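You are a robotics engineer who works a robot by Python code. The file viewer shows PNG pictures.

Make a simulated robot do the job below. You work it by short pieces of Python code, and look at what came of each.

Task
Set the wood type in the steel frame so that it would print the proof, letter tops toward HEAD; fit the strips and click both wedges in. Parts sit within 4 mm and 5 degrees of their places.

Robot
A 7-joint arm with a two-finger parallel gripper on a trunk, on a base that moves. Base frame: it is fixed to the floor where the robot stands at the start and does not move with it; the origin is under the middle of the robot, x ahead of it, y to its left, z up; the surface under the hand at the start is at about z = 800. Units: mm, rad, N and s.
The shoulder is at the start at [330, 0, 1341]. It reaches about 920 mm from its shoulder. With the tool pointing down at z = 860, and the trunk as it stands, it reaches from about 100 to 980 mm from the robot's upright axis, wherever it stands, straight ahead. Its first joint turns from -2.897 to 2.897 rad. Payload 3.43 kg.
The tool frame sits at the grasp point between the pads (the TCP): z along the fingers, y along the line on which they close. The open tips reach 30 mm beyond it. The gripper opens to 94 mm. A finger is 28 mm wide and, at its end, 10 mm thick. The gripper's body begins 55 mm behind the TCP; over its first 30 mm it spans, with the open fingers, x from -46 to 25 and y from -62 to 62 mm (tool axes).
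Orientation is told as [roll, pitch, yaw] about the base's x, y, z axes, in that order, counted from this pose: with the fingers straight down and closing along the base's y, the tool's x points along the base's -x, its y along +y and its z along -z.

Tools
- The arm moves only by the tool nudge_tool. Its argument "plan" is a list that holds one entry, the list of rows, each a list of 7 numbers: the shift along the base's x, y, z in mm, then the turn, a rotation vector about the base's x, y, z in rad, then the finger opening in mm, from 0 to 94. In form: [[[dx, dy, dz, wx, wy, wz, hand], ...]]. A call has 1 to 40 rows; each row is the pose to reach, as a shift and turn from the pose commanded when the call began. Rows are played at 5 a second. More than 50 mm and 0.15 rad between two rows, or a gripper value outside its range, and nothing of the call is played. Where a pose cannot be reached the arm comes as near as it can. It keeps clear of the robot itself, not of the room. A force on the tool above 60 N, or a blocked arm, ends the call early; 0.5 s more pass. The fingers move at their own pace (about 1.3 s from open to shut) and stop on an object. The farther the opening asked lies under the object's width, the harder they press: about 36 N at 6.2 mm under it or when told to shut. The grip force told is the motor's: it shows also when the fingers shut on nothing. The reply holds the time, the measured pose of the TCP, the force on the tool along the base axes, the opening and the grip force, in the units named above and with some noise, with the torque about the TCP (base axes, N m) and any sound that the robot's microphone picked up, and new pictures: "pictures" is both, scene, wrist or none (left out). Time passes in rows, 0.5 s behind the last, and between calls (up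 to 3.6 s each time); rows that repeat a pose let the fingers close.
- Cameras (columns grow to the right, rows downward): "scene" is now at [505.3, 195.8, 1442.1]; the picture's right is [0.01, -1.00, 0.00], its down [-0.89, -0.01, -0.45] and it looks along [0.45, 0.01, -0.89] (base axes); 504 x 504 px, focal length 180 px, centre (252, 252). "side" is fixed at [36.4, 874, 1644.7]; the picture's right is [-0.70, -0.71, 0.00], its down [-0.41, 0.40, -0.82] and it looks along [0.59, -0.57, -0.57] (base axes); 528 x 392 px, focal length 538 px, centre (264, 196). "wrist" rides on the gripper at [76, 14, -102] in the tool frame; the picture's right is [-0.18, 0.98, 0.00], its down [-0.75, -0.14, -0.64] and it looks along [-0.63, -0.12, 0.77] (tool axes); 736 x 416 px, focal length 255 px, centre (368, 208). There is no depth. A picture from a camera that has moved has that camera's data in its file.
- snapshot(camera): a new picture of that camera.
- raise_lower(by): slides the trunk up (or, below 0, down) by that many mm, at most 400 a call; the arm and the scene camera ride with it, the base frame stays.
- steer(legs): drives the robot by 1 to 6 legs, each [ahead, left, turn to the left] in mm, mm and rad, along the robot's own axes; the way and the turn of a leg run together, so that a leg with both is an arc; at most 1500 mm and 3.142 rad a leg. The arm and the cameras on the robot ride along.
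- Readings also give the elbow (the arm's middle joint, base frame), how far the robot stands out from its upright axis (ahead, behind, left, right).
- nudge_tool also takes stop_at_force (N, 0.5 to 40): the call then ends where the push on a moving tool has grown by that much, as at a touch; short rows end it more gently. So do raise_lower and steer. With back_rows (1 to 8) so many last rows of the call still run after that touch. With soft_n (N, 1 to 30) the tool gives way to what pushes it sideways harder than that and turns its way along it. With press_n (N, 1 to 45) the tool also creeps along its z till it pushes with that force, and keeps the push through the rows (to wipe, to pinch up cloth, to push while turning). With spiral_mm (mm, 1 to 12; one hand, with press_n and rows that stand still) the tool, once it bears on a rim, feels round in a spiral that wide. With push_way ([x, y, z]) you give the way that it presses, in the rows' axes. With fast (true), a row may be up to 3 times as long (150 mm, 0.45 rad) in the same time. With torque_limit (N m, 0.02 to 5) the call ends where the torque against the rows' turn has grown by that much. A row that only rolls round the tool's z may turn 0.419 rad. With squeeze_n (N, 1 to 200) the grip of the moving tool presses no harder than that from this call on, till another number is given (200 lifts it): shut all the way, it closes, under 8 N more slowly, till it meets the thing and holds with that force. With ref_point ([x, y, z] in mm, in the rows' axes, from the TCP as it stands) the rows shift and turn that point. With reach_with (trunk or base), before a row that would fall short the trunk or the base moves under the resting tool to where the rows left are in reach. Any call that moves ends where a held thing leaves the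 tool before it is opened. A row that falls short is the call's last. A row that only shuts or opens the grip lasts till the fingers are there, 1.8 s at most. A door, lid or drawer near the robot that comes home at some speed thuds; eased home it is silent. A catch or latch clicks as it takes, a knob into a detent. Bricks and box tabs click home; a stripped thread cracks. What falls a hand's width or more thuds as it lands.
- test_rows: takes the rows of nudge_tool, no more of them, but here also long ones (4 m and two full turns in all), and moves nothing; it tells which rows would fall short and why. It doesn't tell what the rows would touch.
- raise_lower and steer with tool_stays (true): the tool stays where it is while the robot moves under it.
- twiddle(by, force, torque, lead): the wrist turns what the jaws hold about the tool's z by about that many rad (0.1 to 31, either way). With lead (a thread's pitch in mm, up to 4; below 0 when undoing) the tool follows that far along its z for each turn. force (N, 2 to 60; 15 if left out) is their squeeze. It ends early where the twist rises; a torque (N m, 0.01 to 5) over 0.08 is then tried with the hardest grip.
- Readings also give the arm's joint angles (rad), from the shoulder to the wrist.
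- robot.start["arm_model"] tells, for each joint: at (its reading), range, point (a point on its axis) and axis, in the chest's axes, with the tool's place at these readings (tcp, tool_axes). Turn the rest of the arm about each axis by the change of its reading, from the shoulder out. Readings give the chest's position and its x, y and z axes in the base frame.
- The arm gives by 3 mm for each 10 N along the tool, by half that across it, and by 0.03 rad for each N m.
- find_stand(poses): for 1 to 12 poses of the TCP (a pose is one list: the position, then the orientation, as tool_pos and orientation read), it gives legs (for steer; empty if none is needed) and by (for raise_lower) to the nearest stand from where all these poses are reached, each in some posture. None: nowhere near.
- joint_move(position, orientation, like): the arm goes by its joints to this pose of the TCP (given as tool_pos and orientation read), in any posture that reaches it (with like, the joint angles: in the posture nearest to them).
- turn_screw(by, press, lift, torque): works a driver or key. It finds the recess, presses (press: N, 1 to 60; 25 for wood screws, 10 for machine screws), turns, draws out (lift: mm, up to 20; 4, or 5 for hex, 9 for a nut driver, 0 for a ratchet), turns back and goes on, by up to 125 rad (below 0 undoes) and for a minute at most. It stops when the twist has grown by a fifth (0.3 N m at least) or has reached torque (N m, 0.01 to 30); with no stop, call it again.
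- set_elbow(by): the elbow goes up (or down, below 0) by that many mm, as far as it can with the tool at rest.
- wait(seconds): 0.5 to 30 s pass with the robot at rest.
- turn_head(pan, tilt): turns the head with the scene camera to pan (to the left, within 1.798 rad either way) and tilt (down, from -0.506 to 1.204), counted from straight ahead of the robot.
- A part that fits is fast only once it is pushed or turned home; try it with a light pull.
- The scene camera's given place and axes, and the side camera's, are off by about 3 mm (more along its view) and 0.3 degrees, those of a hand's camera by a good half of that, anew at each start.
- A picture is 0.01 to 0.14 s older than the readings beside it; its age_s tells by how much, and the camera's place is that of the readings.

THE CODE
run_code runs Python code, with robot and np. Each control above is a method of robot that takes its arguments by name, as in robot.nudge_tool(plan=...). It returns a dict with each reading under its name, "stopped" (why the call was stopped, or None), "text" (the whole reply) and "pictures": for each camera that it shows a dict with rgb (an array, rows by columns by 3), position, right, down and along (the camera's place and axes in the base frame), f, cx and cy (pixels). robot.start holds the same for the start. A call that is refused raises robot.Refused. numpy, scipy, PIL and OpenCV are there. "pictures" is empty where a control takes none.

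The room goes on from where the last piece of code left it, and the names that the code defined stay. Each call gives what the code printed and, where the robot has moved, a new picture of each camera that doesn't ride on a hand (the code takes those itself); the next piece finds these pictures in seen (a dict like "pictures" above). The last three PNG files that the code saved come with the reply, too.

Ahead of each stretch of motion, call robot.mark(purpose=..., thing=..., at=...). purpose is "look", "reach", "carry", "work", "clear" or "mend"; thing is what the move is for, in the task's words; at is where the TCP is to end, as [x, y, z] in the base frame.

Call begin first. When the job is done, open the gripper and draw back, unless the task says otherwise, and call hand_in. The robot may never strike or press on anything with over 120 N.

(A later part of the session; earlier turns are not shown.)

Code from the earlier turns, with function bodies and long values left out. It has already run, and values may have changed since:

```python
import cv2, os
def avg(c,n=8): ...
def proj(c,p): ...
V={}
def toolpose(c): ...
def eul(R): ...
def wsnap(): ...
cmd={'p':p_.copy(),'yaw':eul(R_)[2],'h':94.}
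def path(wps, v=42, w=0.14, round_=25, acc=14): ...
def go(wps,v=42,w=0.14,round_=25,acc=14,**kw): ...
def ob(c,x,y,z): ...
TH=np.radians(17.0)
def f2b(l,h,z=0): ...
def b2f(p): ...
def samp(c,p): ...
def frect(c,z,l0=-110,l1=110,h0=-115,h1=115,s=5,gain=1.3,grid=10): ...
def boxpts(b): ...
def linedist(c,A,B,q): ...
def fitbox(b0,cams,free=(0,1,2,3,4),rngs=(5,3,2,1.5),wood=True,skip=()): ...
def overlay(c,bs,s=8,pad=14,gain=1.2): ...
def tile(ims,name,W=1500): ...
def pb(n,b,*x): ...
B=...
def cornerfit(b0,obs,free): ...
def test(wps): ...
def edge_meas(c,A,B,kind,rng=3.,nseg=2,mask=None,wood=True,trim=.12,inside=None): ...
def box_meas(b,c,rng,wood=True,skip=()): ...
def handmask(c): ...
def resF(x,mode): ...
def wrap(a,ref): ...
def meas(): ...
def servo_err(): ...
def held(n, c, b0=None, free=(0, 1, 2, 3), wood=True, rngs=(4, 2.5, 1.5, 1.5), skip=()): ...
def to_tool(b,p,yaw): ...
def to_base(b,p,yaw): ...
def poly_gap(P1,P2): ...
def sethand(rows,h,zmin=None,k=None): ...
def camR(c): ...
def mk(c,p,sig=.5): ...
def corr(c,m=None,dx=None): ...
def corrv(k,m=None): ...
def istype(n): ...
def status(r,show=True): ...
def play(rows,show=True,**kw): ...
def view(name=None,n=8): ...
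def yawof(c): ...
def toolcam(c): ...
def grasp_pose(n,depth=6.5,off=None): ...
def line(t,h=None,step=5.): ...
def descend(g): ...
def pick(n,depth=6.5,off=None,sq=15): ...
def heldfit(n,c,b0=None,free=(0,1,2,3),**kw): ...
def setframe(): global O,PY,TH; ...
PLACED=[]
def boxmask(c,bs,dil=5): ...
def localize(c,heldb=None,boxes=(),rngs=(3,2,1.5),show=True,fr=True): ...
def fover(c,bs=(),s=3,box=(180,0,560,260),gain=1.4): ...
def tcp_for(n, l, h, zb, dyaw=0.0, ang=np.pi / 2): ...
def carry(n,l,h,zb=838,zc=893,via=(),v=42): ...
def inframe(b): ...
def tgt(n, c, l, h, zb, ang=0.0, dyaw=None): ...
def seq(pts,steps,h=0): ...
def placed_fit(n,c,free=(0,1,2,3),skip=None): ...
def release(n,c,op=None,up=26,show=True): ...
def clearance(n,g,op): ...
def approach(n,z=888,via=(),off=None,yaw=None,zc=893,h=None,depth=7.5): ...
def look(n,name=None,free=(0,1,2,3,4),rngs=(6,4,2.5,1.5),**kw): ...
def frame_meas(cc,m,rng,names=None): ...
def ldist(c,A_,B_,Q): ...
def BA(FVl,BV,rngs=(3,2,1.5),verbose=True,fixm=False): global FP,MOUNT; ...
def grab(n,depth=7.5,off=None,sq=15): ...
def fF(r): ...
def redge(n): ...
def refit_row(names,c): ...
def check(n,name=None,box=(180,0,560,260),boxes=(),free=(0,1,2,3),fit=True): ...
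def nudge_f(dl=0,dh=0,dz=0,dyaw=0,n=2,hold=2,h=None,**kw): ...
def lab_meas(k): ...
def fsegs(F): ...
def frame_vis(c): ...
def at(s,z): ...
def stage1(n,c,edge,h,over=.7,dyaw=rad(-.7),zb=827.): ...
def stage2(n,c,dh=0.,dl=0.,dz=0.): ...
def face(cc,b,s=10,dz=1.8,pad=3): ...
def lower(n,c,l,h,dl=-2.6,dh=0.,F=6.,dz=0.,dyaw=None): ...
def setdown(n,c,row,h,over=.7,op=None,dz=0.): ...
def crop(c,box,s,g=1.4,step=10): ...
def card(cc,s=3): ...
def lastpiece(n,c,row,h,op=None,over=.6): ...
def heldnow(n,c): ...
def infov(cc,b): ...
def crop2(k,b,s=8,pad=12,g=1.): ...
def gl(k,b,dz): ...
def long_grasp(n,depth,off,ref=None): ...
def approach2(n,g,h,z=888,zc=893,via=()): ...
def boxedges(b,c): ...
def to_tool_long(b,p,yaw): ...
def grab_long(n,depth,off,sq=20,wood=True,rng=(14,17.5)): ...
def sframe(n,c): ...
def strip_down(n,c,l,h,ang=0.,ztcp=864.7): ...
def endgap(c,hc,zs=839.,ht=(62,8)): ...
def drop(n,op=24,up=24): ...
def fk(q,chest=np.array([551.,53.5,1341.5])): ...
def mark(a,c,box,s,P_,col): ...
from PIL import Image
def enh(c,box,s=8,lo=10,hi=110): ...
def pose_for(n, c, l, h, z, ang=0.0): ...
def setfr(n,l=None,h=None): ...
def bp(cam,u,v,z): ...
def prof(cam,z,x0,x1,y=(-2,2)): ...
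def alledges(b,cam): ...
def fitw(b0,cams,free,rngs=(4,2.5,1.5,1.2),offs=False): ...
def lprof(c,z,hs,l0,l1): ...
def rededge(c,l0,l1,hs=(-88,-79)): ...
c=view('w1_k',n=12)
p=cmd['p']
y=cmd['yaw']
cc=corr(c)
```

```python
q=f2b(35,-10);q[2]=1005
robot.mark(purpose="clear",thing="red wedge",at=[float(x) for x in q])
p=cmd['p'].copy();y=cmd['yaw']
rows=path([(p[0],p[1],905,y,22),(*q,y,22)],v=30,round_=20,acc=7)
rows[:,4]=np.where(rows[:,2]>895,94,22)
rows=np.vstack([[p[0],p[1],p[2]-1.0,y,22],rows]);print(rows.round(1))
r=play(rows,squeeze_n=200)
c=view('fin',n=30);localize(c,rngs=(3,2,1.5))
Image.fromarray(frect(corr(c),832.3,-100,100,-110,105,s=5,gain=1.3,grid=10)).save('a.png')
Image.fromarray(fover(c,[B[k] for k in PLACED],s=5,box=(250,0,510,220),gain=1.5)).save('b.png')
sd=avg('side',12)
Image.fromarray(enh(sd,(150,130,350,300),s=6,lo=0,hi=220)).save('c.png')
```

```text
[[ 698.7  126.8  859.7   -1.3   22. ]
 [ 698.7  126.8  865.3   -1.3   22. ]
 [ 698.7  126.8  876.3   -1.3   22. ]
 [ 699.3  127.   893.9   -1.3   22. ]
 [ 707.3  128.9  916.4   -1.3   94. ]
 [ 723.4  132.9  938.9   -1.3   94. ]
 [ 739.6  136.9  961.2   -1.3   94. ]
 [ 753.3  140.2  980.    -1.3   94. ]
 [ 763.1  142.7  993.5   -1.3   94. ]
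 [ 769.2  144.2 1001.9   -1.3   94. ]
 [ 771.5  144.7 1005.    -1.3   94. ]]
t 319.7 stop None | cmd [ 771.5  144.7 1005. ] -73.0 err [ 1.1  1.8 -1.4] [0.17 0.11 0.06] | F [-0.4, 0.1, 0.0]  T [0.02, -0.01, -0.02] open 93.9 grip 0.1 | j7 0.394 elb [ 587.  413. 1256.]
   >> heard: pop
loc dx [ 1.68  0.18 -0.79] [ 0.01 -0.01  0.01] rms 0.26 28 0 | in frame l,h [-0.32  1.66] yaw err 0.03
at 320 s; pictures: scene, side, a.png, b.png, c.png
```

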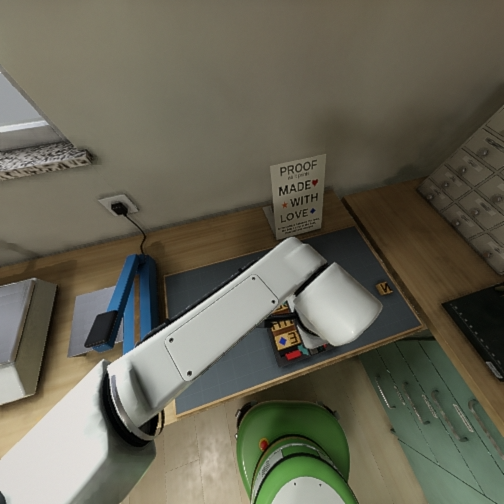

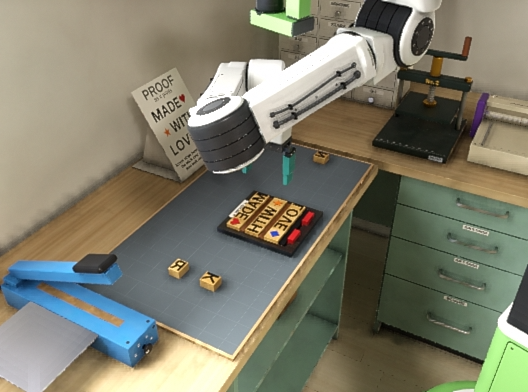

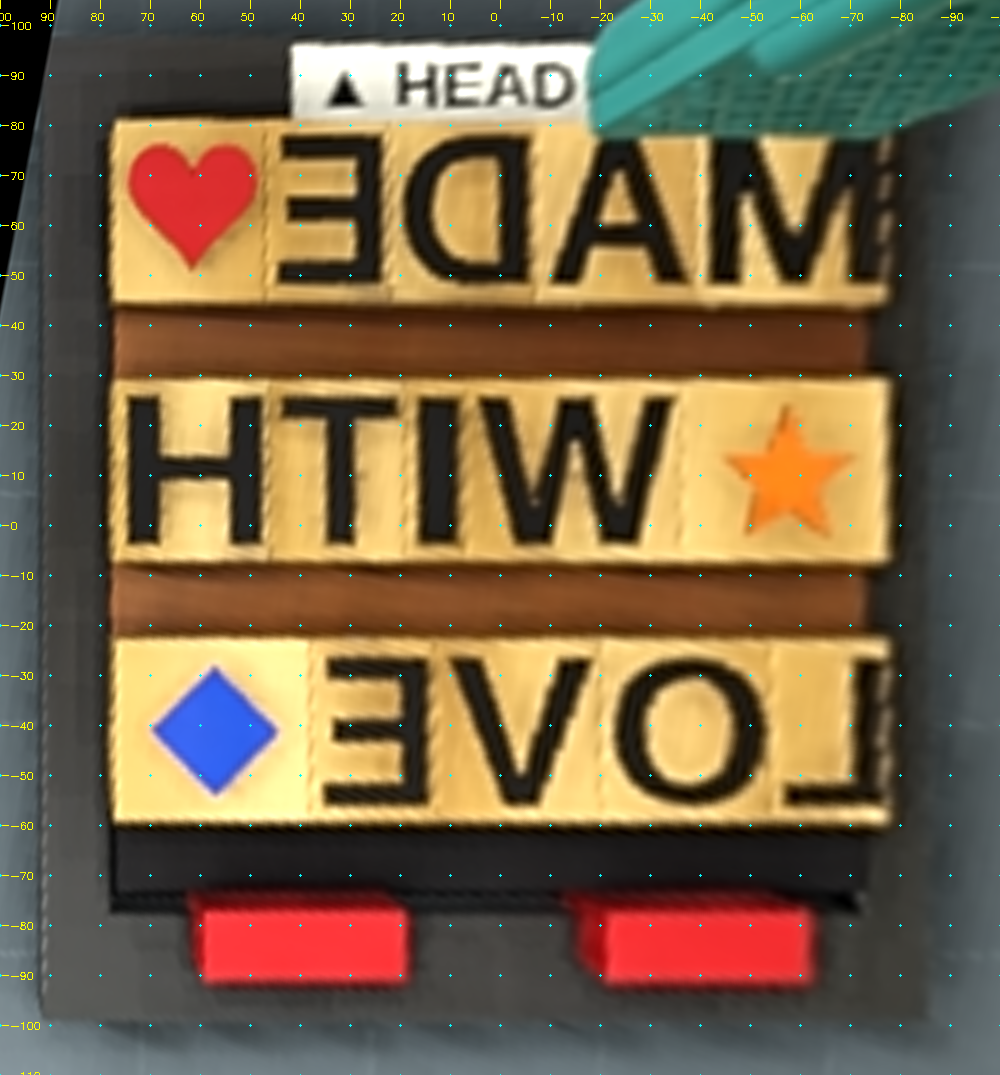

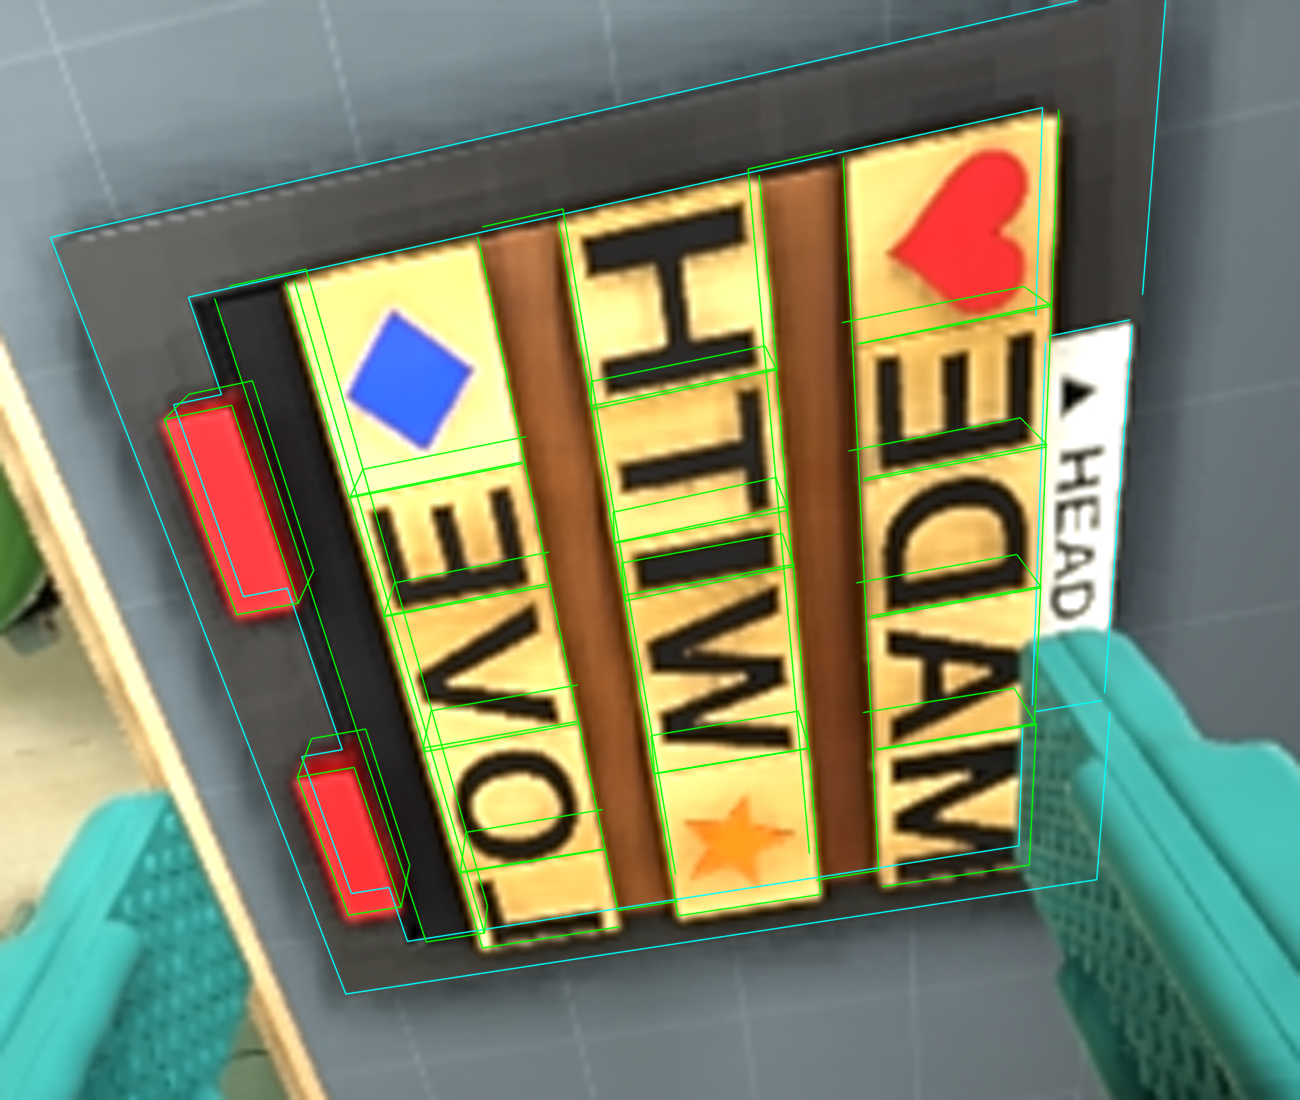

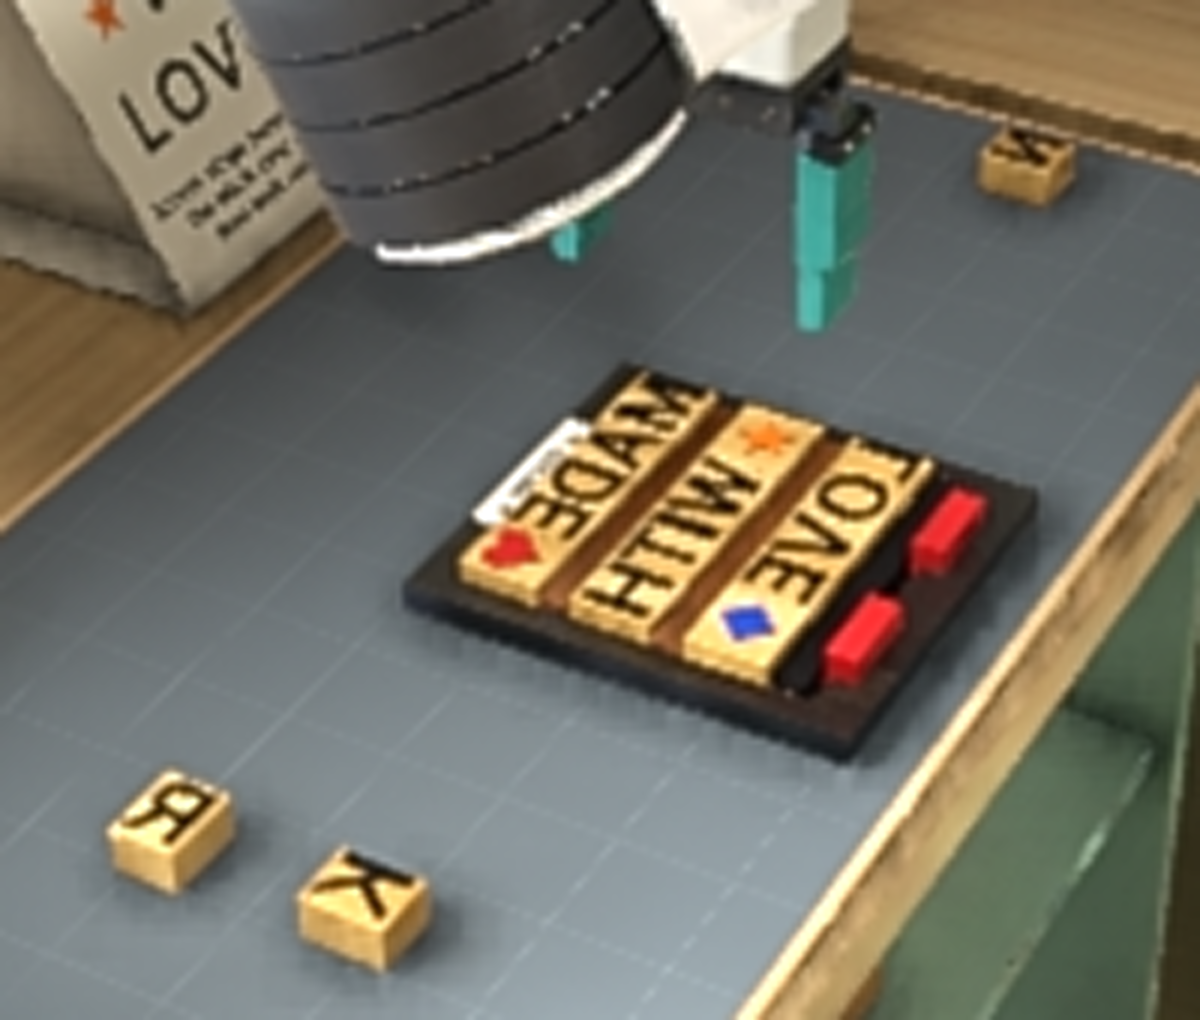

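```python
print(r['text'])
cc=corr(c)
for n in ['w1','w2']:
    b,e,m,o=fitw(B[n],[cc],(0,1,2),rngs=(2,1.5));print(n,b2f(b[:2]).round(2),np.degrees(b[2]-TH).round(1),e,m)
Image.fromarray(enh(c,(270,65,350,195),s=9,lo=0,hi=200)).save('a.png')
sd=avg('side',30)
Image.fromarray(enh(sd,(275,200,330,255),s=18,lo=0,hi=200)).save('b.png')
```

```text
clock: 319.7
tool_pos: [772.6, 146.5, 1003.6]
orientation: [0.003, 0.002, -1.273]
wrist_force: [-0.4, 0.1, 0.0]
wrist_torque: [0.02, -0.01, -0.02]
opening: 93.9
finger_force: 0.1
joint angles: [-1.571, 1.375, 1.934, 2.389, -1.169, -1.475, 0.394]
elbow: [586.8, 413.3, 1255.6]
joints allow a turn about the tool's z of: [0.524, -3.665]
trunk travel left (down, up): [-537.0, 73.0]
robot x, y, heading: [219.6, 53.2, 0.001]
stands out: [650.0, 450.0, 439.0, 323.0]
chest position: [550.3, 53.8, 1341.3]
chest axes: [[1.0, -0.0031, -0.0002], [0.0031, 1.0, -0.0001], [0.0002, 0.0001, 1.0]]
head pan, tilt: [0.012, 1.1]
heard: pop
w1 [ 38.79 -84.29] 88.5 0.4433100214069802 12
w2 [-41.38 -84.73] 87.3 0.3220452847659741 10
at 320 s; pictures: a.png, b.png
```

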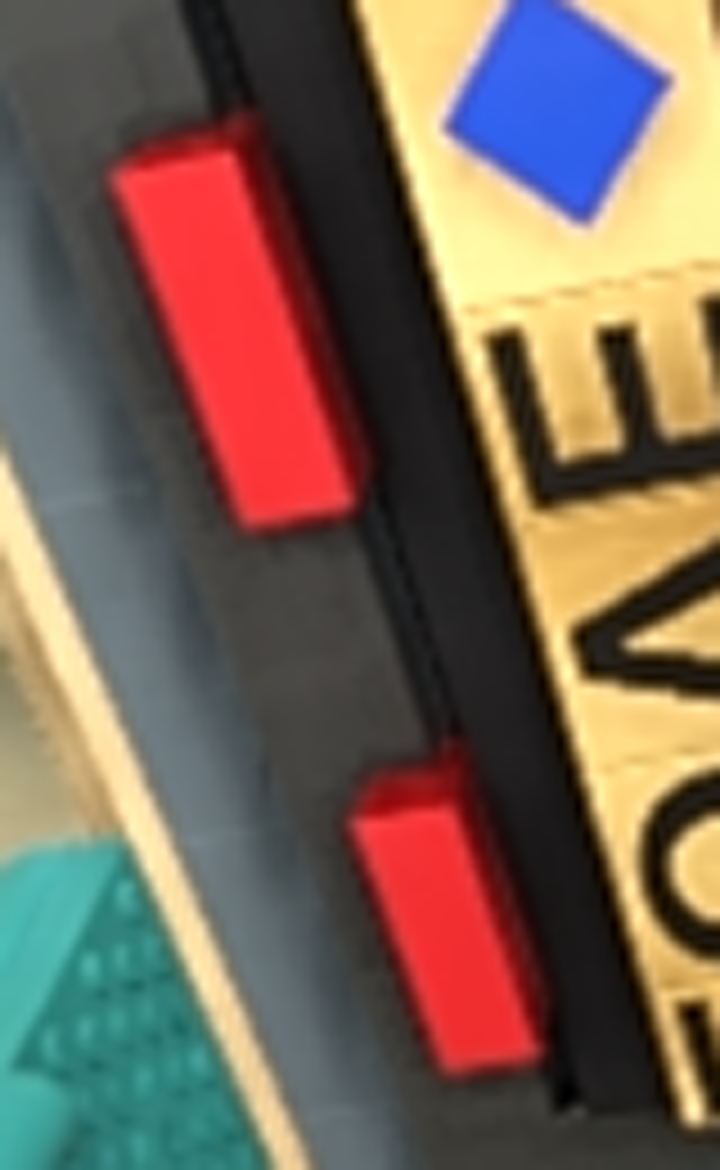

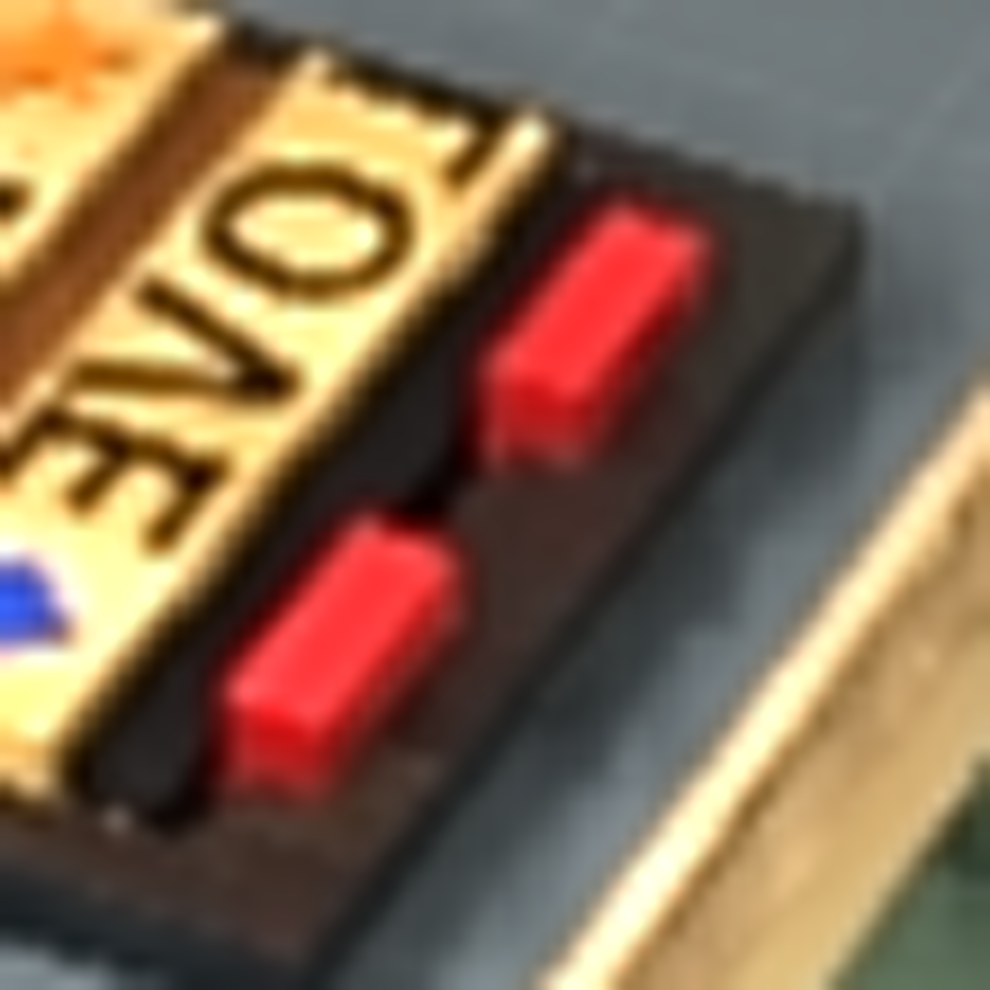

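```python
q=f2b(39.7,-83.5);q[2]=858.0;y=cmd['yaw']
robot.mark(purpose="mend",thing="red wedge",at=[float(x) for x in q])
rows=path([(q[0],q[1],905,y,22),(q[0],q[1],876,y,22)],v=34,round_=20,acc=9);rows[:,4]=22
r=play(rows)
c=view('w1_a2',n=24);localize(c)
b,e,m,o=fitw(B['w1'],[corr(c)],(0,1,2),rngs=(2,1.5));print(b2f(b[:2]).round(2),np.degrees(b[2]-TH).round(1),e,m)
print('TCP in frame',b2f(corr(c)['p']).round(2),corr(c)['p'][2])
tile([fover(V['w2_r'],[B['w2']],s=4,box=(300,60,460,230),gain=1.5),fover(c,[B['w1']],s=4,box=(300,60,460,230),gain=1.5)],'a.png')
```

```text
t 321.6 stop None | cmd [699.8 127.8 876. ] -73.0 err [ 2.2 -0.1 -0.8] [0.17 0.   0.06] | F [0.0, 0.5, 0.3]  T [-0.04, -0.02, 0.0] open 22.1 grip 0.1 | j7 0.382 elb [ 537.  392. 1188.]
loc dx [0.22 0.28 0.34] [-0.   -0.01  0.01] rms 0.18 15 0 | in frame l,h [0.2  0.29] yaw err 0.06
[ 39.33 -85.21] 89.3 0.2920584075450254 8
TCP in frame [ 39.9  -83.21] 876.3375889040801
at 322 s; pictures: scene, side, a.png
```

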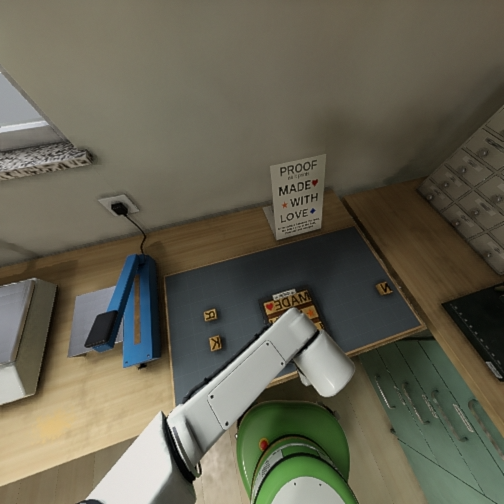

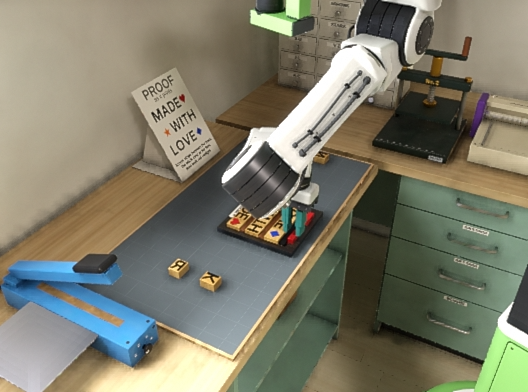

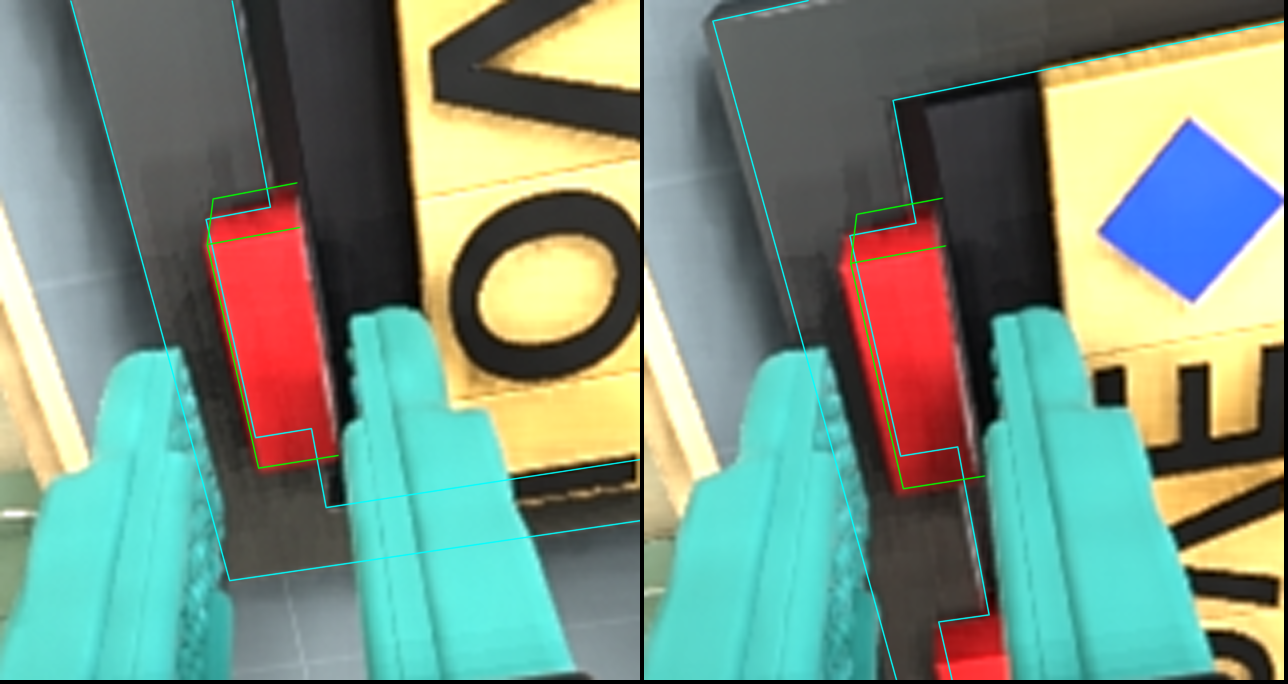

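```python
q=cmd['p']+(f2b(-0.2,-0.4)-f2b(0,0));q[2]=858.0
r=descend(np.r_[q,cmd['yaw']])
if not r['stopped']:
    r=play([[*cmd['p'],cmd['yaw'],0]],squeeze_n=35);fF(r)
    c=view('w1_g2',n=16);localize(c,'w1');print('TCP in frame',b2f(corr(c)['p']).round(2),corr(c)['p'][2].round(1))
    tile([enh(V[k],(300,70,440,210),s=5,lo=0,hi=170) for k in ['w1_i','w1_g2']],'a.png')
```

```text
t 322.8 stop None | cmd [699.5 127.5 858. ] -73.0 err [ 1.1 -0.1 -0.9] [0.17 0.   0.06] | F [-0.2, -0.5, -0.3]  T [0.01, 0.05, -0.06] open 22.1 grip 0.1 | j7 0.389 elb [ 537.  393. 1181.]
t 323.7 stop None | cmd [699.5 127.5 858. ] -73.0 err [1.  0.3 0.2] [-0.23  0.06  0.06] | F [-2.5, -0.1, 1.1] [-0.8, -0.02, 0.36] T [-0.01, 0.16, 0.02] open 12.6 grip 35.9 | j7 0.391 elb [ 537.  390. 1183.]
   >> heard: snap
  force l,h,z [ 0.2 -0.8  0.4]
loc dx [ 0.27  0.57 -0.21] [-0.01 -0.    0.02] rms 0.22 15 0 | in frame l,h [0.46 0.43] yaw err 0.02
TCP in frame [ 39.96 -83.47] 857.8
at 324 s; pictures: scene, side, a.png
```

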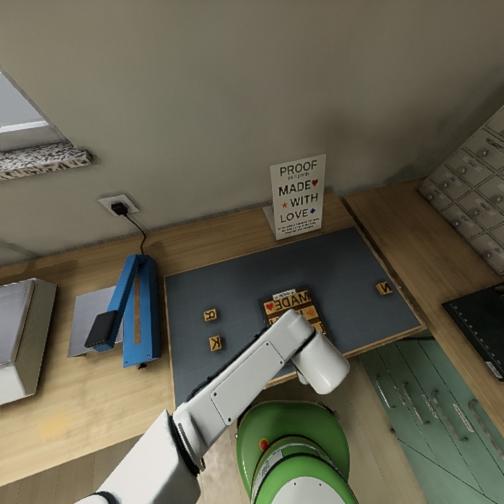

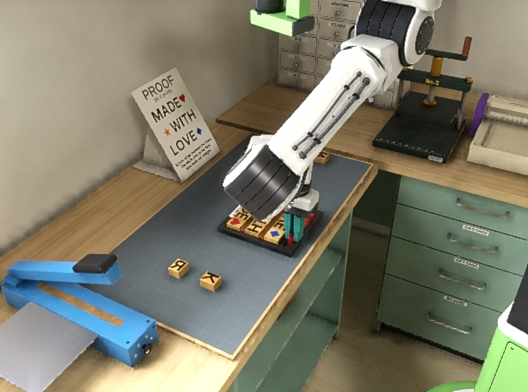

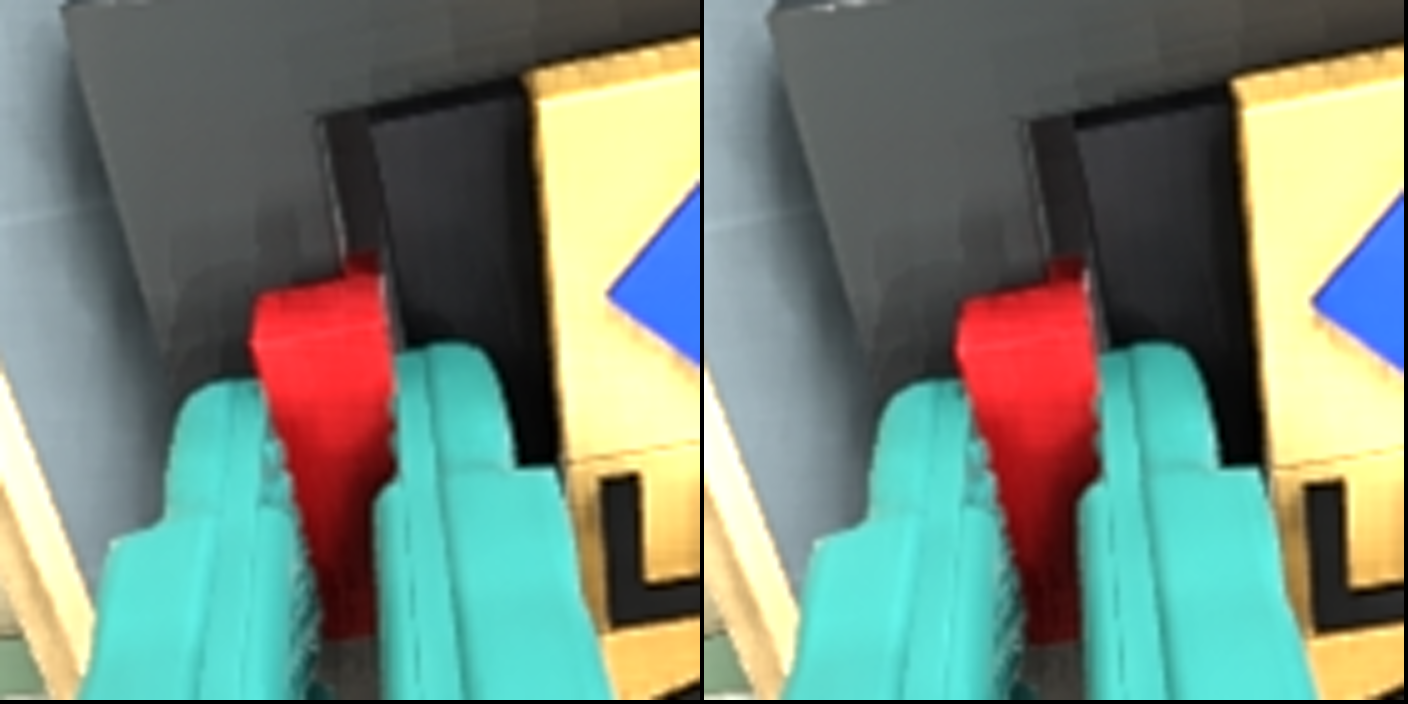

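```python
robot.mark(purpose="work",thing="red wedge",at=[float(x) for x in cmd['p']])
r=nudge_f(dz=-3.2,n=2,hold=2);z1=r['tool_pos'][2]
r=nudge_f(dz=4.1,n=3,hold=3);z2=r['tool_pos'][2];print(z1,z2)
c=view('w1_k2',n=12)
tile([enh(V[k],(300,70,440,210),s=5,lo=0,hi=170) for k in ['w1_g2','w1_k2']],'a.png')
```

```text
t 324.6 stop None | cmd [699.5 127.5 854.8] -73.0 err [1.1 0.3 3.4] [-0.23  0.17  0.06] | F [-3.3, 0.3, 9.7] [-3.13, 0.9, 10.38] T [0.03, 0.12, 0.02] open 12.6 grip 35.9 | j7 0.389 elb [ 537.  390. 1183.]
  force l,h,z [ 1.8 -2.7 10.4]
t 325.9 stop None | cmd [699.5 127.5 858.9] -73.0 err [ 1.1  0.3 -0.7] [-0.23  0.06  0.06] | F [-3.6, 0.7, -1.2] [-2.95, -0.41, -0.1] T [-0.08, 0.16, 0.03] open 12.6 grip 35.7 | j7 0.389 elb [ 537.  390. 1183.]
  force l,h,z [ 0.5 -2.9 -0.1]
858.2 858.2
at 326 s; pictures: scene, side, a.png
```

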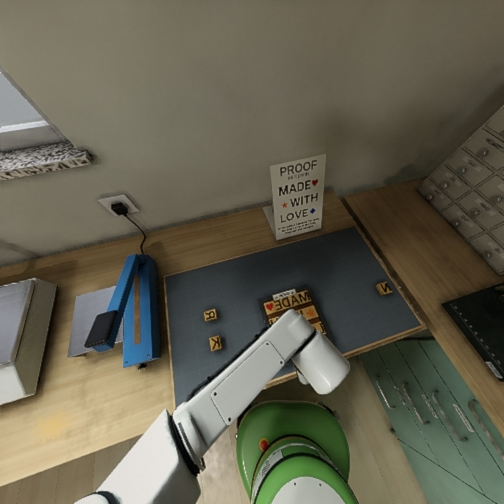

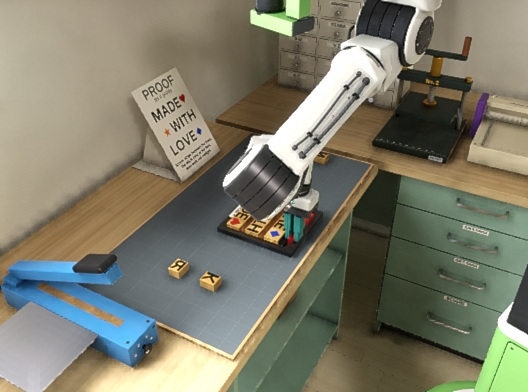

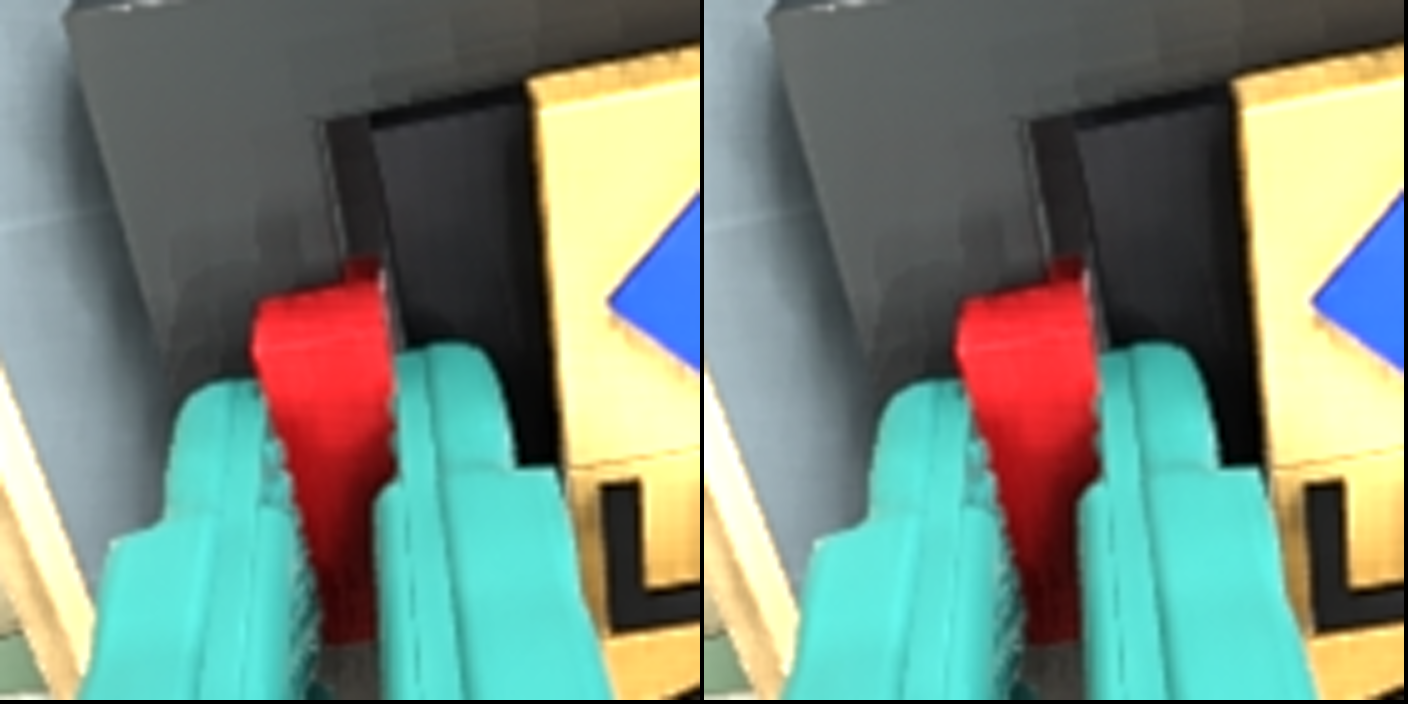

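```python
r=nudge_f(dz=1.1,n=1,hold=3);print(r['tool_pos'])
```

```text
t 326.8 stop None | cmd [699.5 127.5 860. ] -73.0 err [ 1.1  0.3 -1.8] [-0.23  0.06  0.06] | F [-3.4, -1.3, -2.9] [-3.13, -0.58, -2.79] T [-0.01, 0.12, 0.02] open 12.6 grip 35.7 | j7 0.389 elb [ 537.  390. 1183.]
  force l,h,z [ 0.4 -3.2 -2.8]
[700.6, 127.8, 858.2]
at 327 s; pictures: scene, side
```

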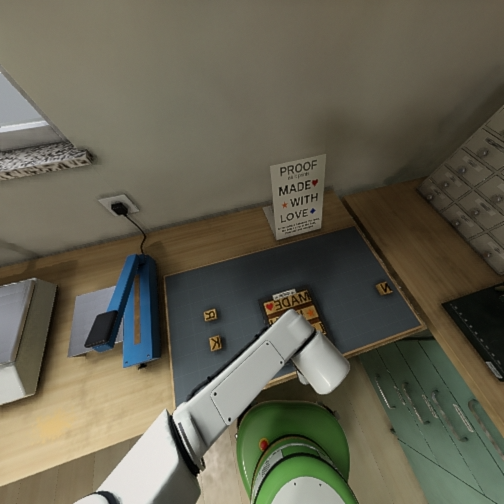

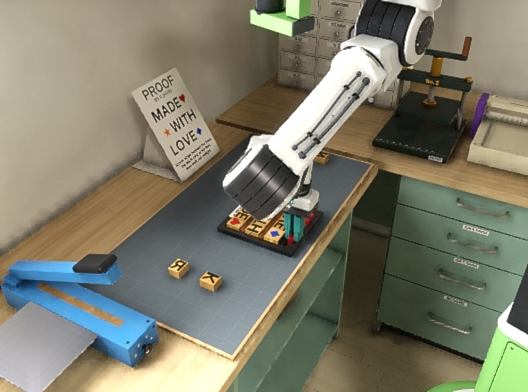

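```python
q=f2b(35,-16);q[2]=1005
robot.mark(purpose="clear",thing="red wedge",at=[float(x) for x in q])
p=cmd['p'].copy();y=cmd['yaw']
r=play([[*p,y,22]]);print(r['text'].count('heard'))
if r['opening']>20 and r['finger_force']<1:
    rows=path([(p[0],p[1],905,y,22),(*q,y,22)],v=30,round_=20,acc=7)
    rows[:,4]=np.where(rows[:,2]>895,94,22)
    r=play(rows);print(r['text'].count('heard'))
    c=view('fin2',n=30);localize(c,rngs=(3,2,1.5))
    Image.fromarray(frect(corr(c),832.3,-100,100,-110,105,s=5,gain=1.3,grid=10)).save('a.png')
    tile([enh(V[k],(270,55,360,195),s=7,lo=0,hi=200) for k in ['fin','fin2']],'b.png')
    sd=avg('side',16)
    Image.fromarray(enh(sd,(150,130,350,300),s=6,lo=0,hi=220)).save('c.png')
```

```text
t 328.0 stop None | cmd [699.5 127.5 860. ] -73.0 err [ 1.3  0.5 -2.1] [-0.23  0.06  0.06] | F [0.4, -0.7, 0.8] [-0.79, -0.03, 0.34] T [-0.01, 0.03, -0.05] open 22.2 grip 0.1 | j7 0.389 elb [ 537.  390. 1183.]
0
t 330.5 stop None | cmd [ 765.8  143.  1005. ] -73.0 err [ 1.1 -0.3 -0.7] [-0.11 -0.11  0.17] | F [-0.4, 0.6, 1.3]  T [0.0, -0.03, -0.01] open 93.7 grip 0.2 | j7 0.379 elb [ 586.  412. 1260.]
0
loc dx [ 1.44  0.03 -0.59] [ 0.   -0.01 -0.01] rms 0.26 28 0 | in frame l,h [-0.4   1.39] yaw err 0.1
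at 330 s; pictures: scene, side, a.png, b.png, c.png
```

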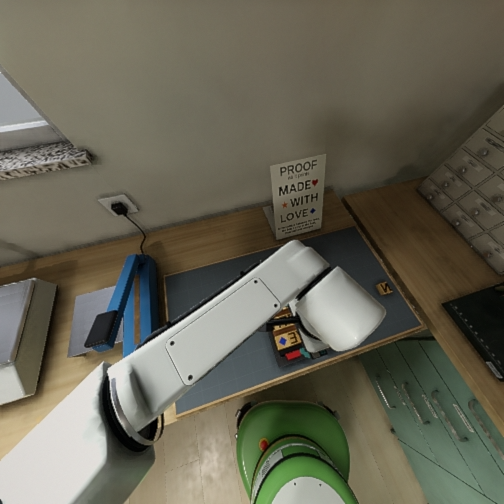

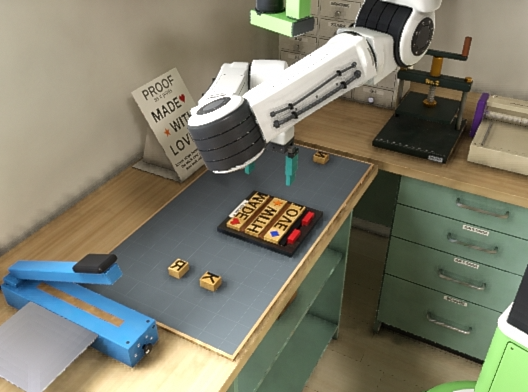

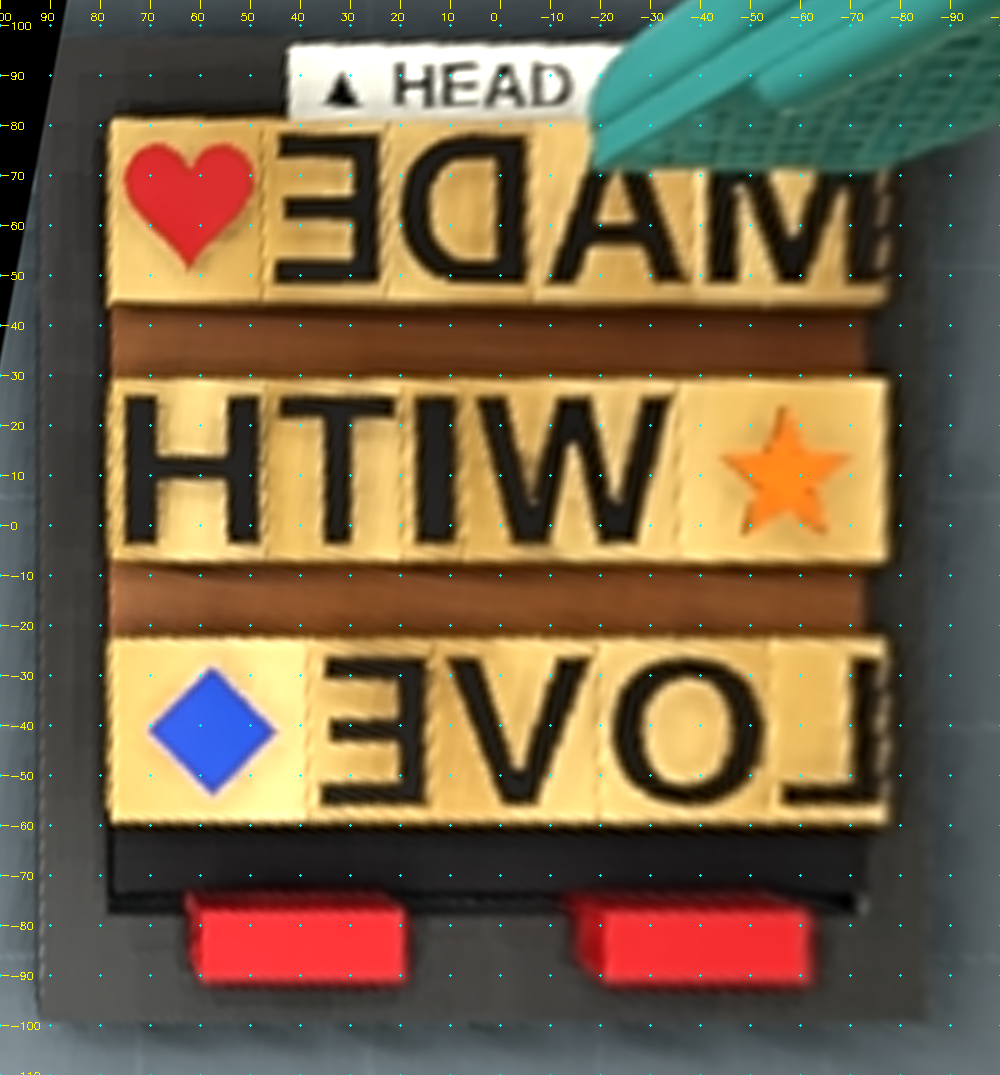

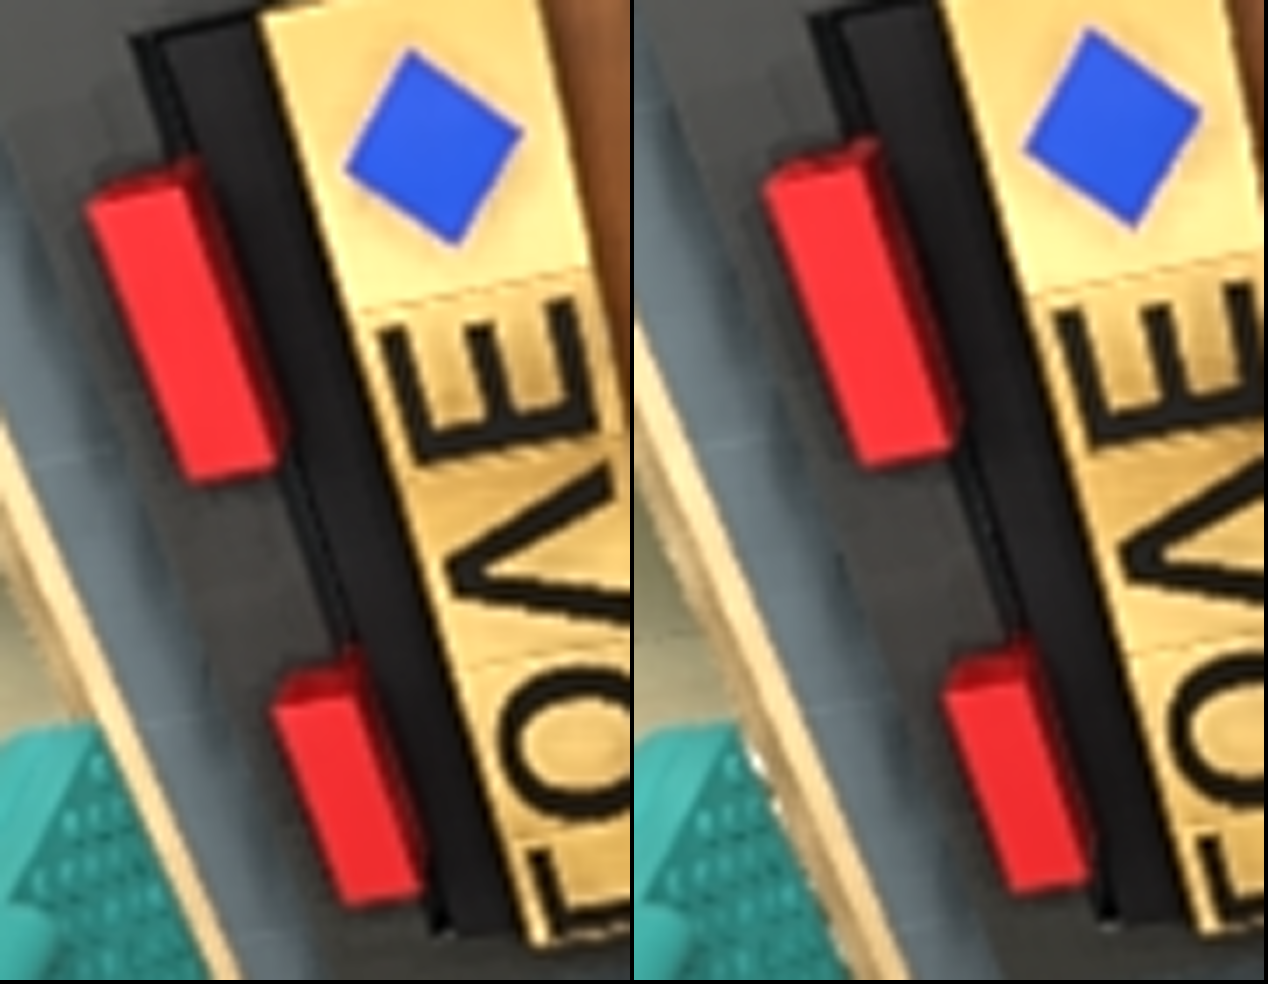

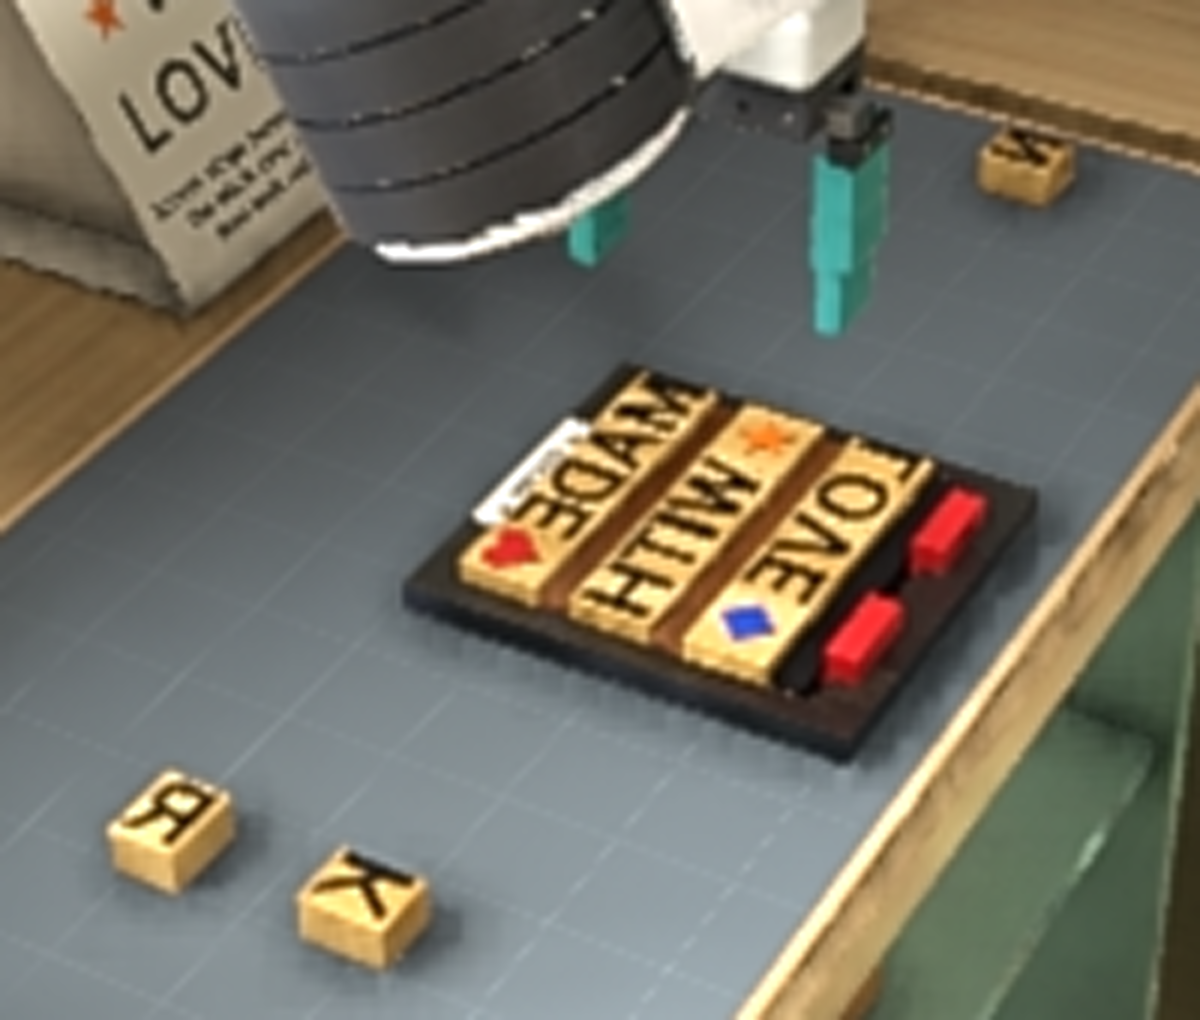

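```python
m=frect(corr(V['fin']),832.3,-95,95,-105,102,s=3,gain=1.3,grid=0)[:,::-1]
sc=avg('scene',12)
pr=cv2.resize(np.clip(sc['rgb'][150:245,262:335]*1.3,0,255).astype(np.uint8),None,fx=6,fy=6,interpolation=cv2.INTER_CUBIC)
tile([np.ascontiguousarray(m),pr],'a.png')
s0=robot.start['pictures']
print(s0.keys())
a0=np.clip(s0['side']['rgb'],0,255).astype(np.uint8) if 'side' in s0 else None
a1=np.clip(sd['rgb'],0,255).astype(np.uint8)
if a0 is not None:
    Image.fromarray(cv2.resize(np.hstack([a0,a1]),None,fx=1.8,fy=1.8,interpolation=cv2.INTER_CUBIC)).save('b.png')
```

```text
dict_keys(['scene', 'wrist', 'side'])
at 330 s; pictures: a.png, b.png
```

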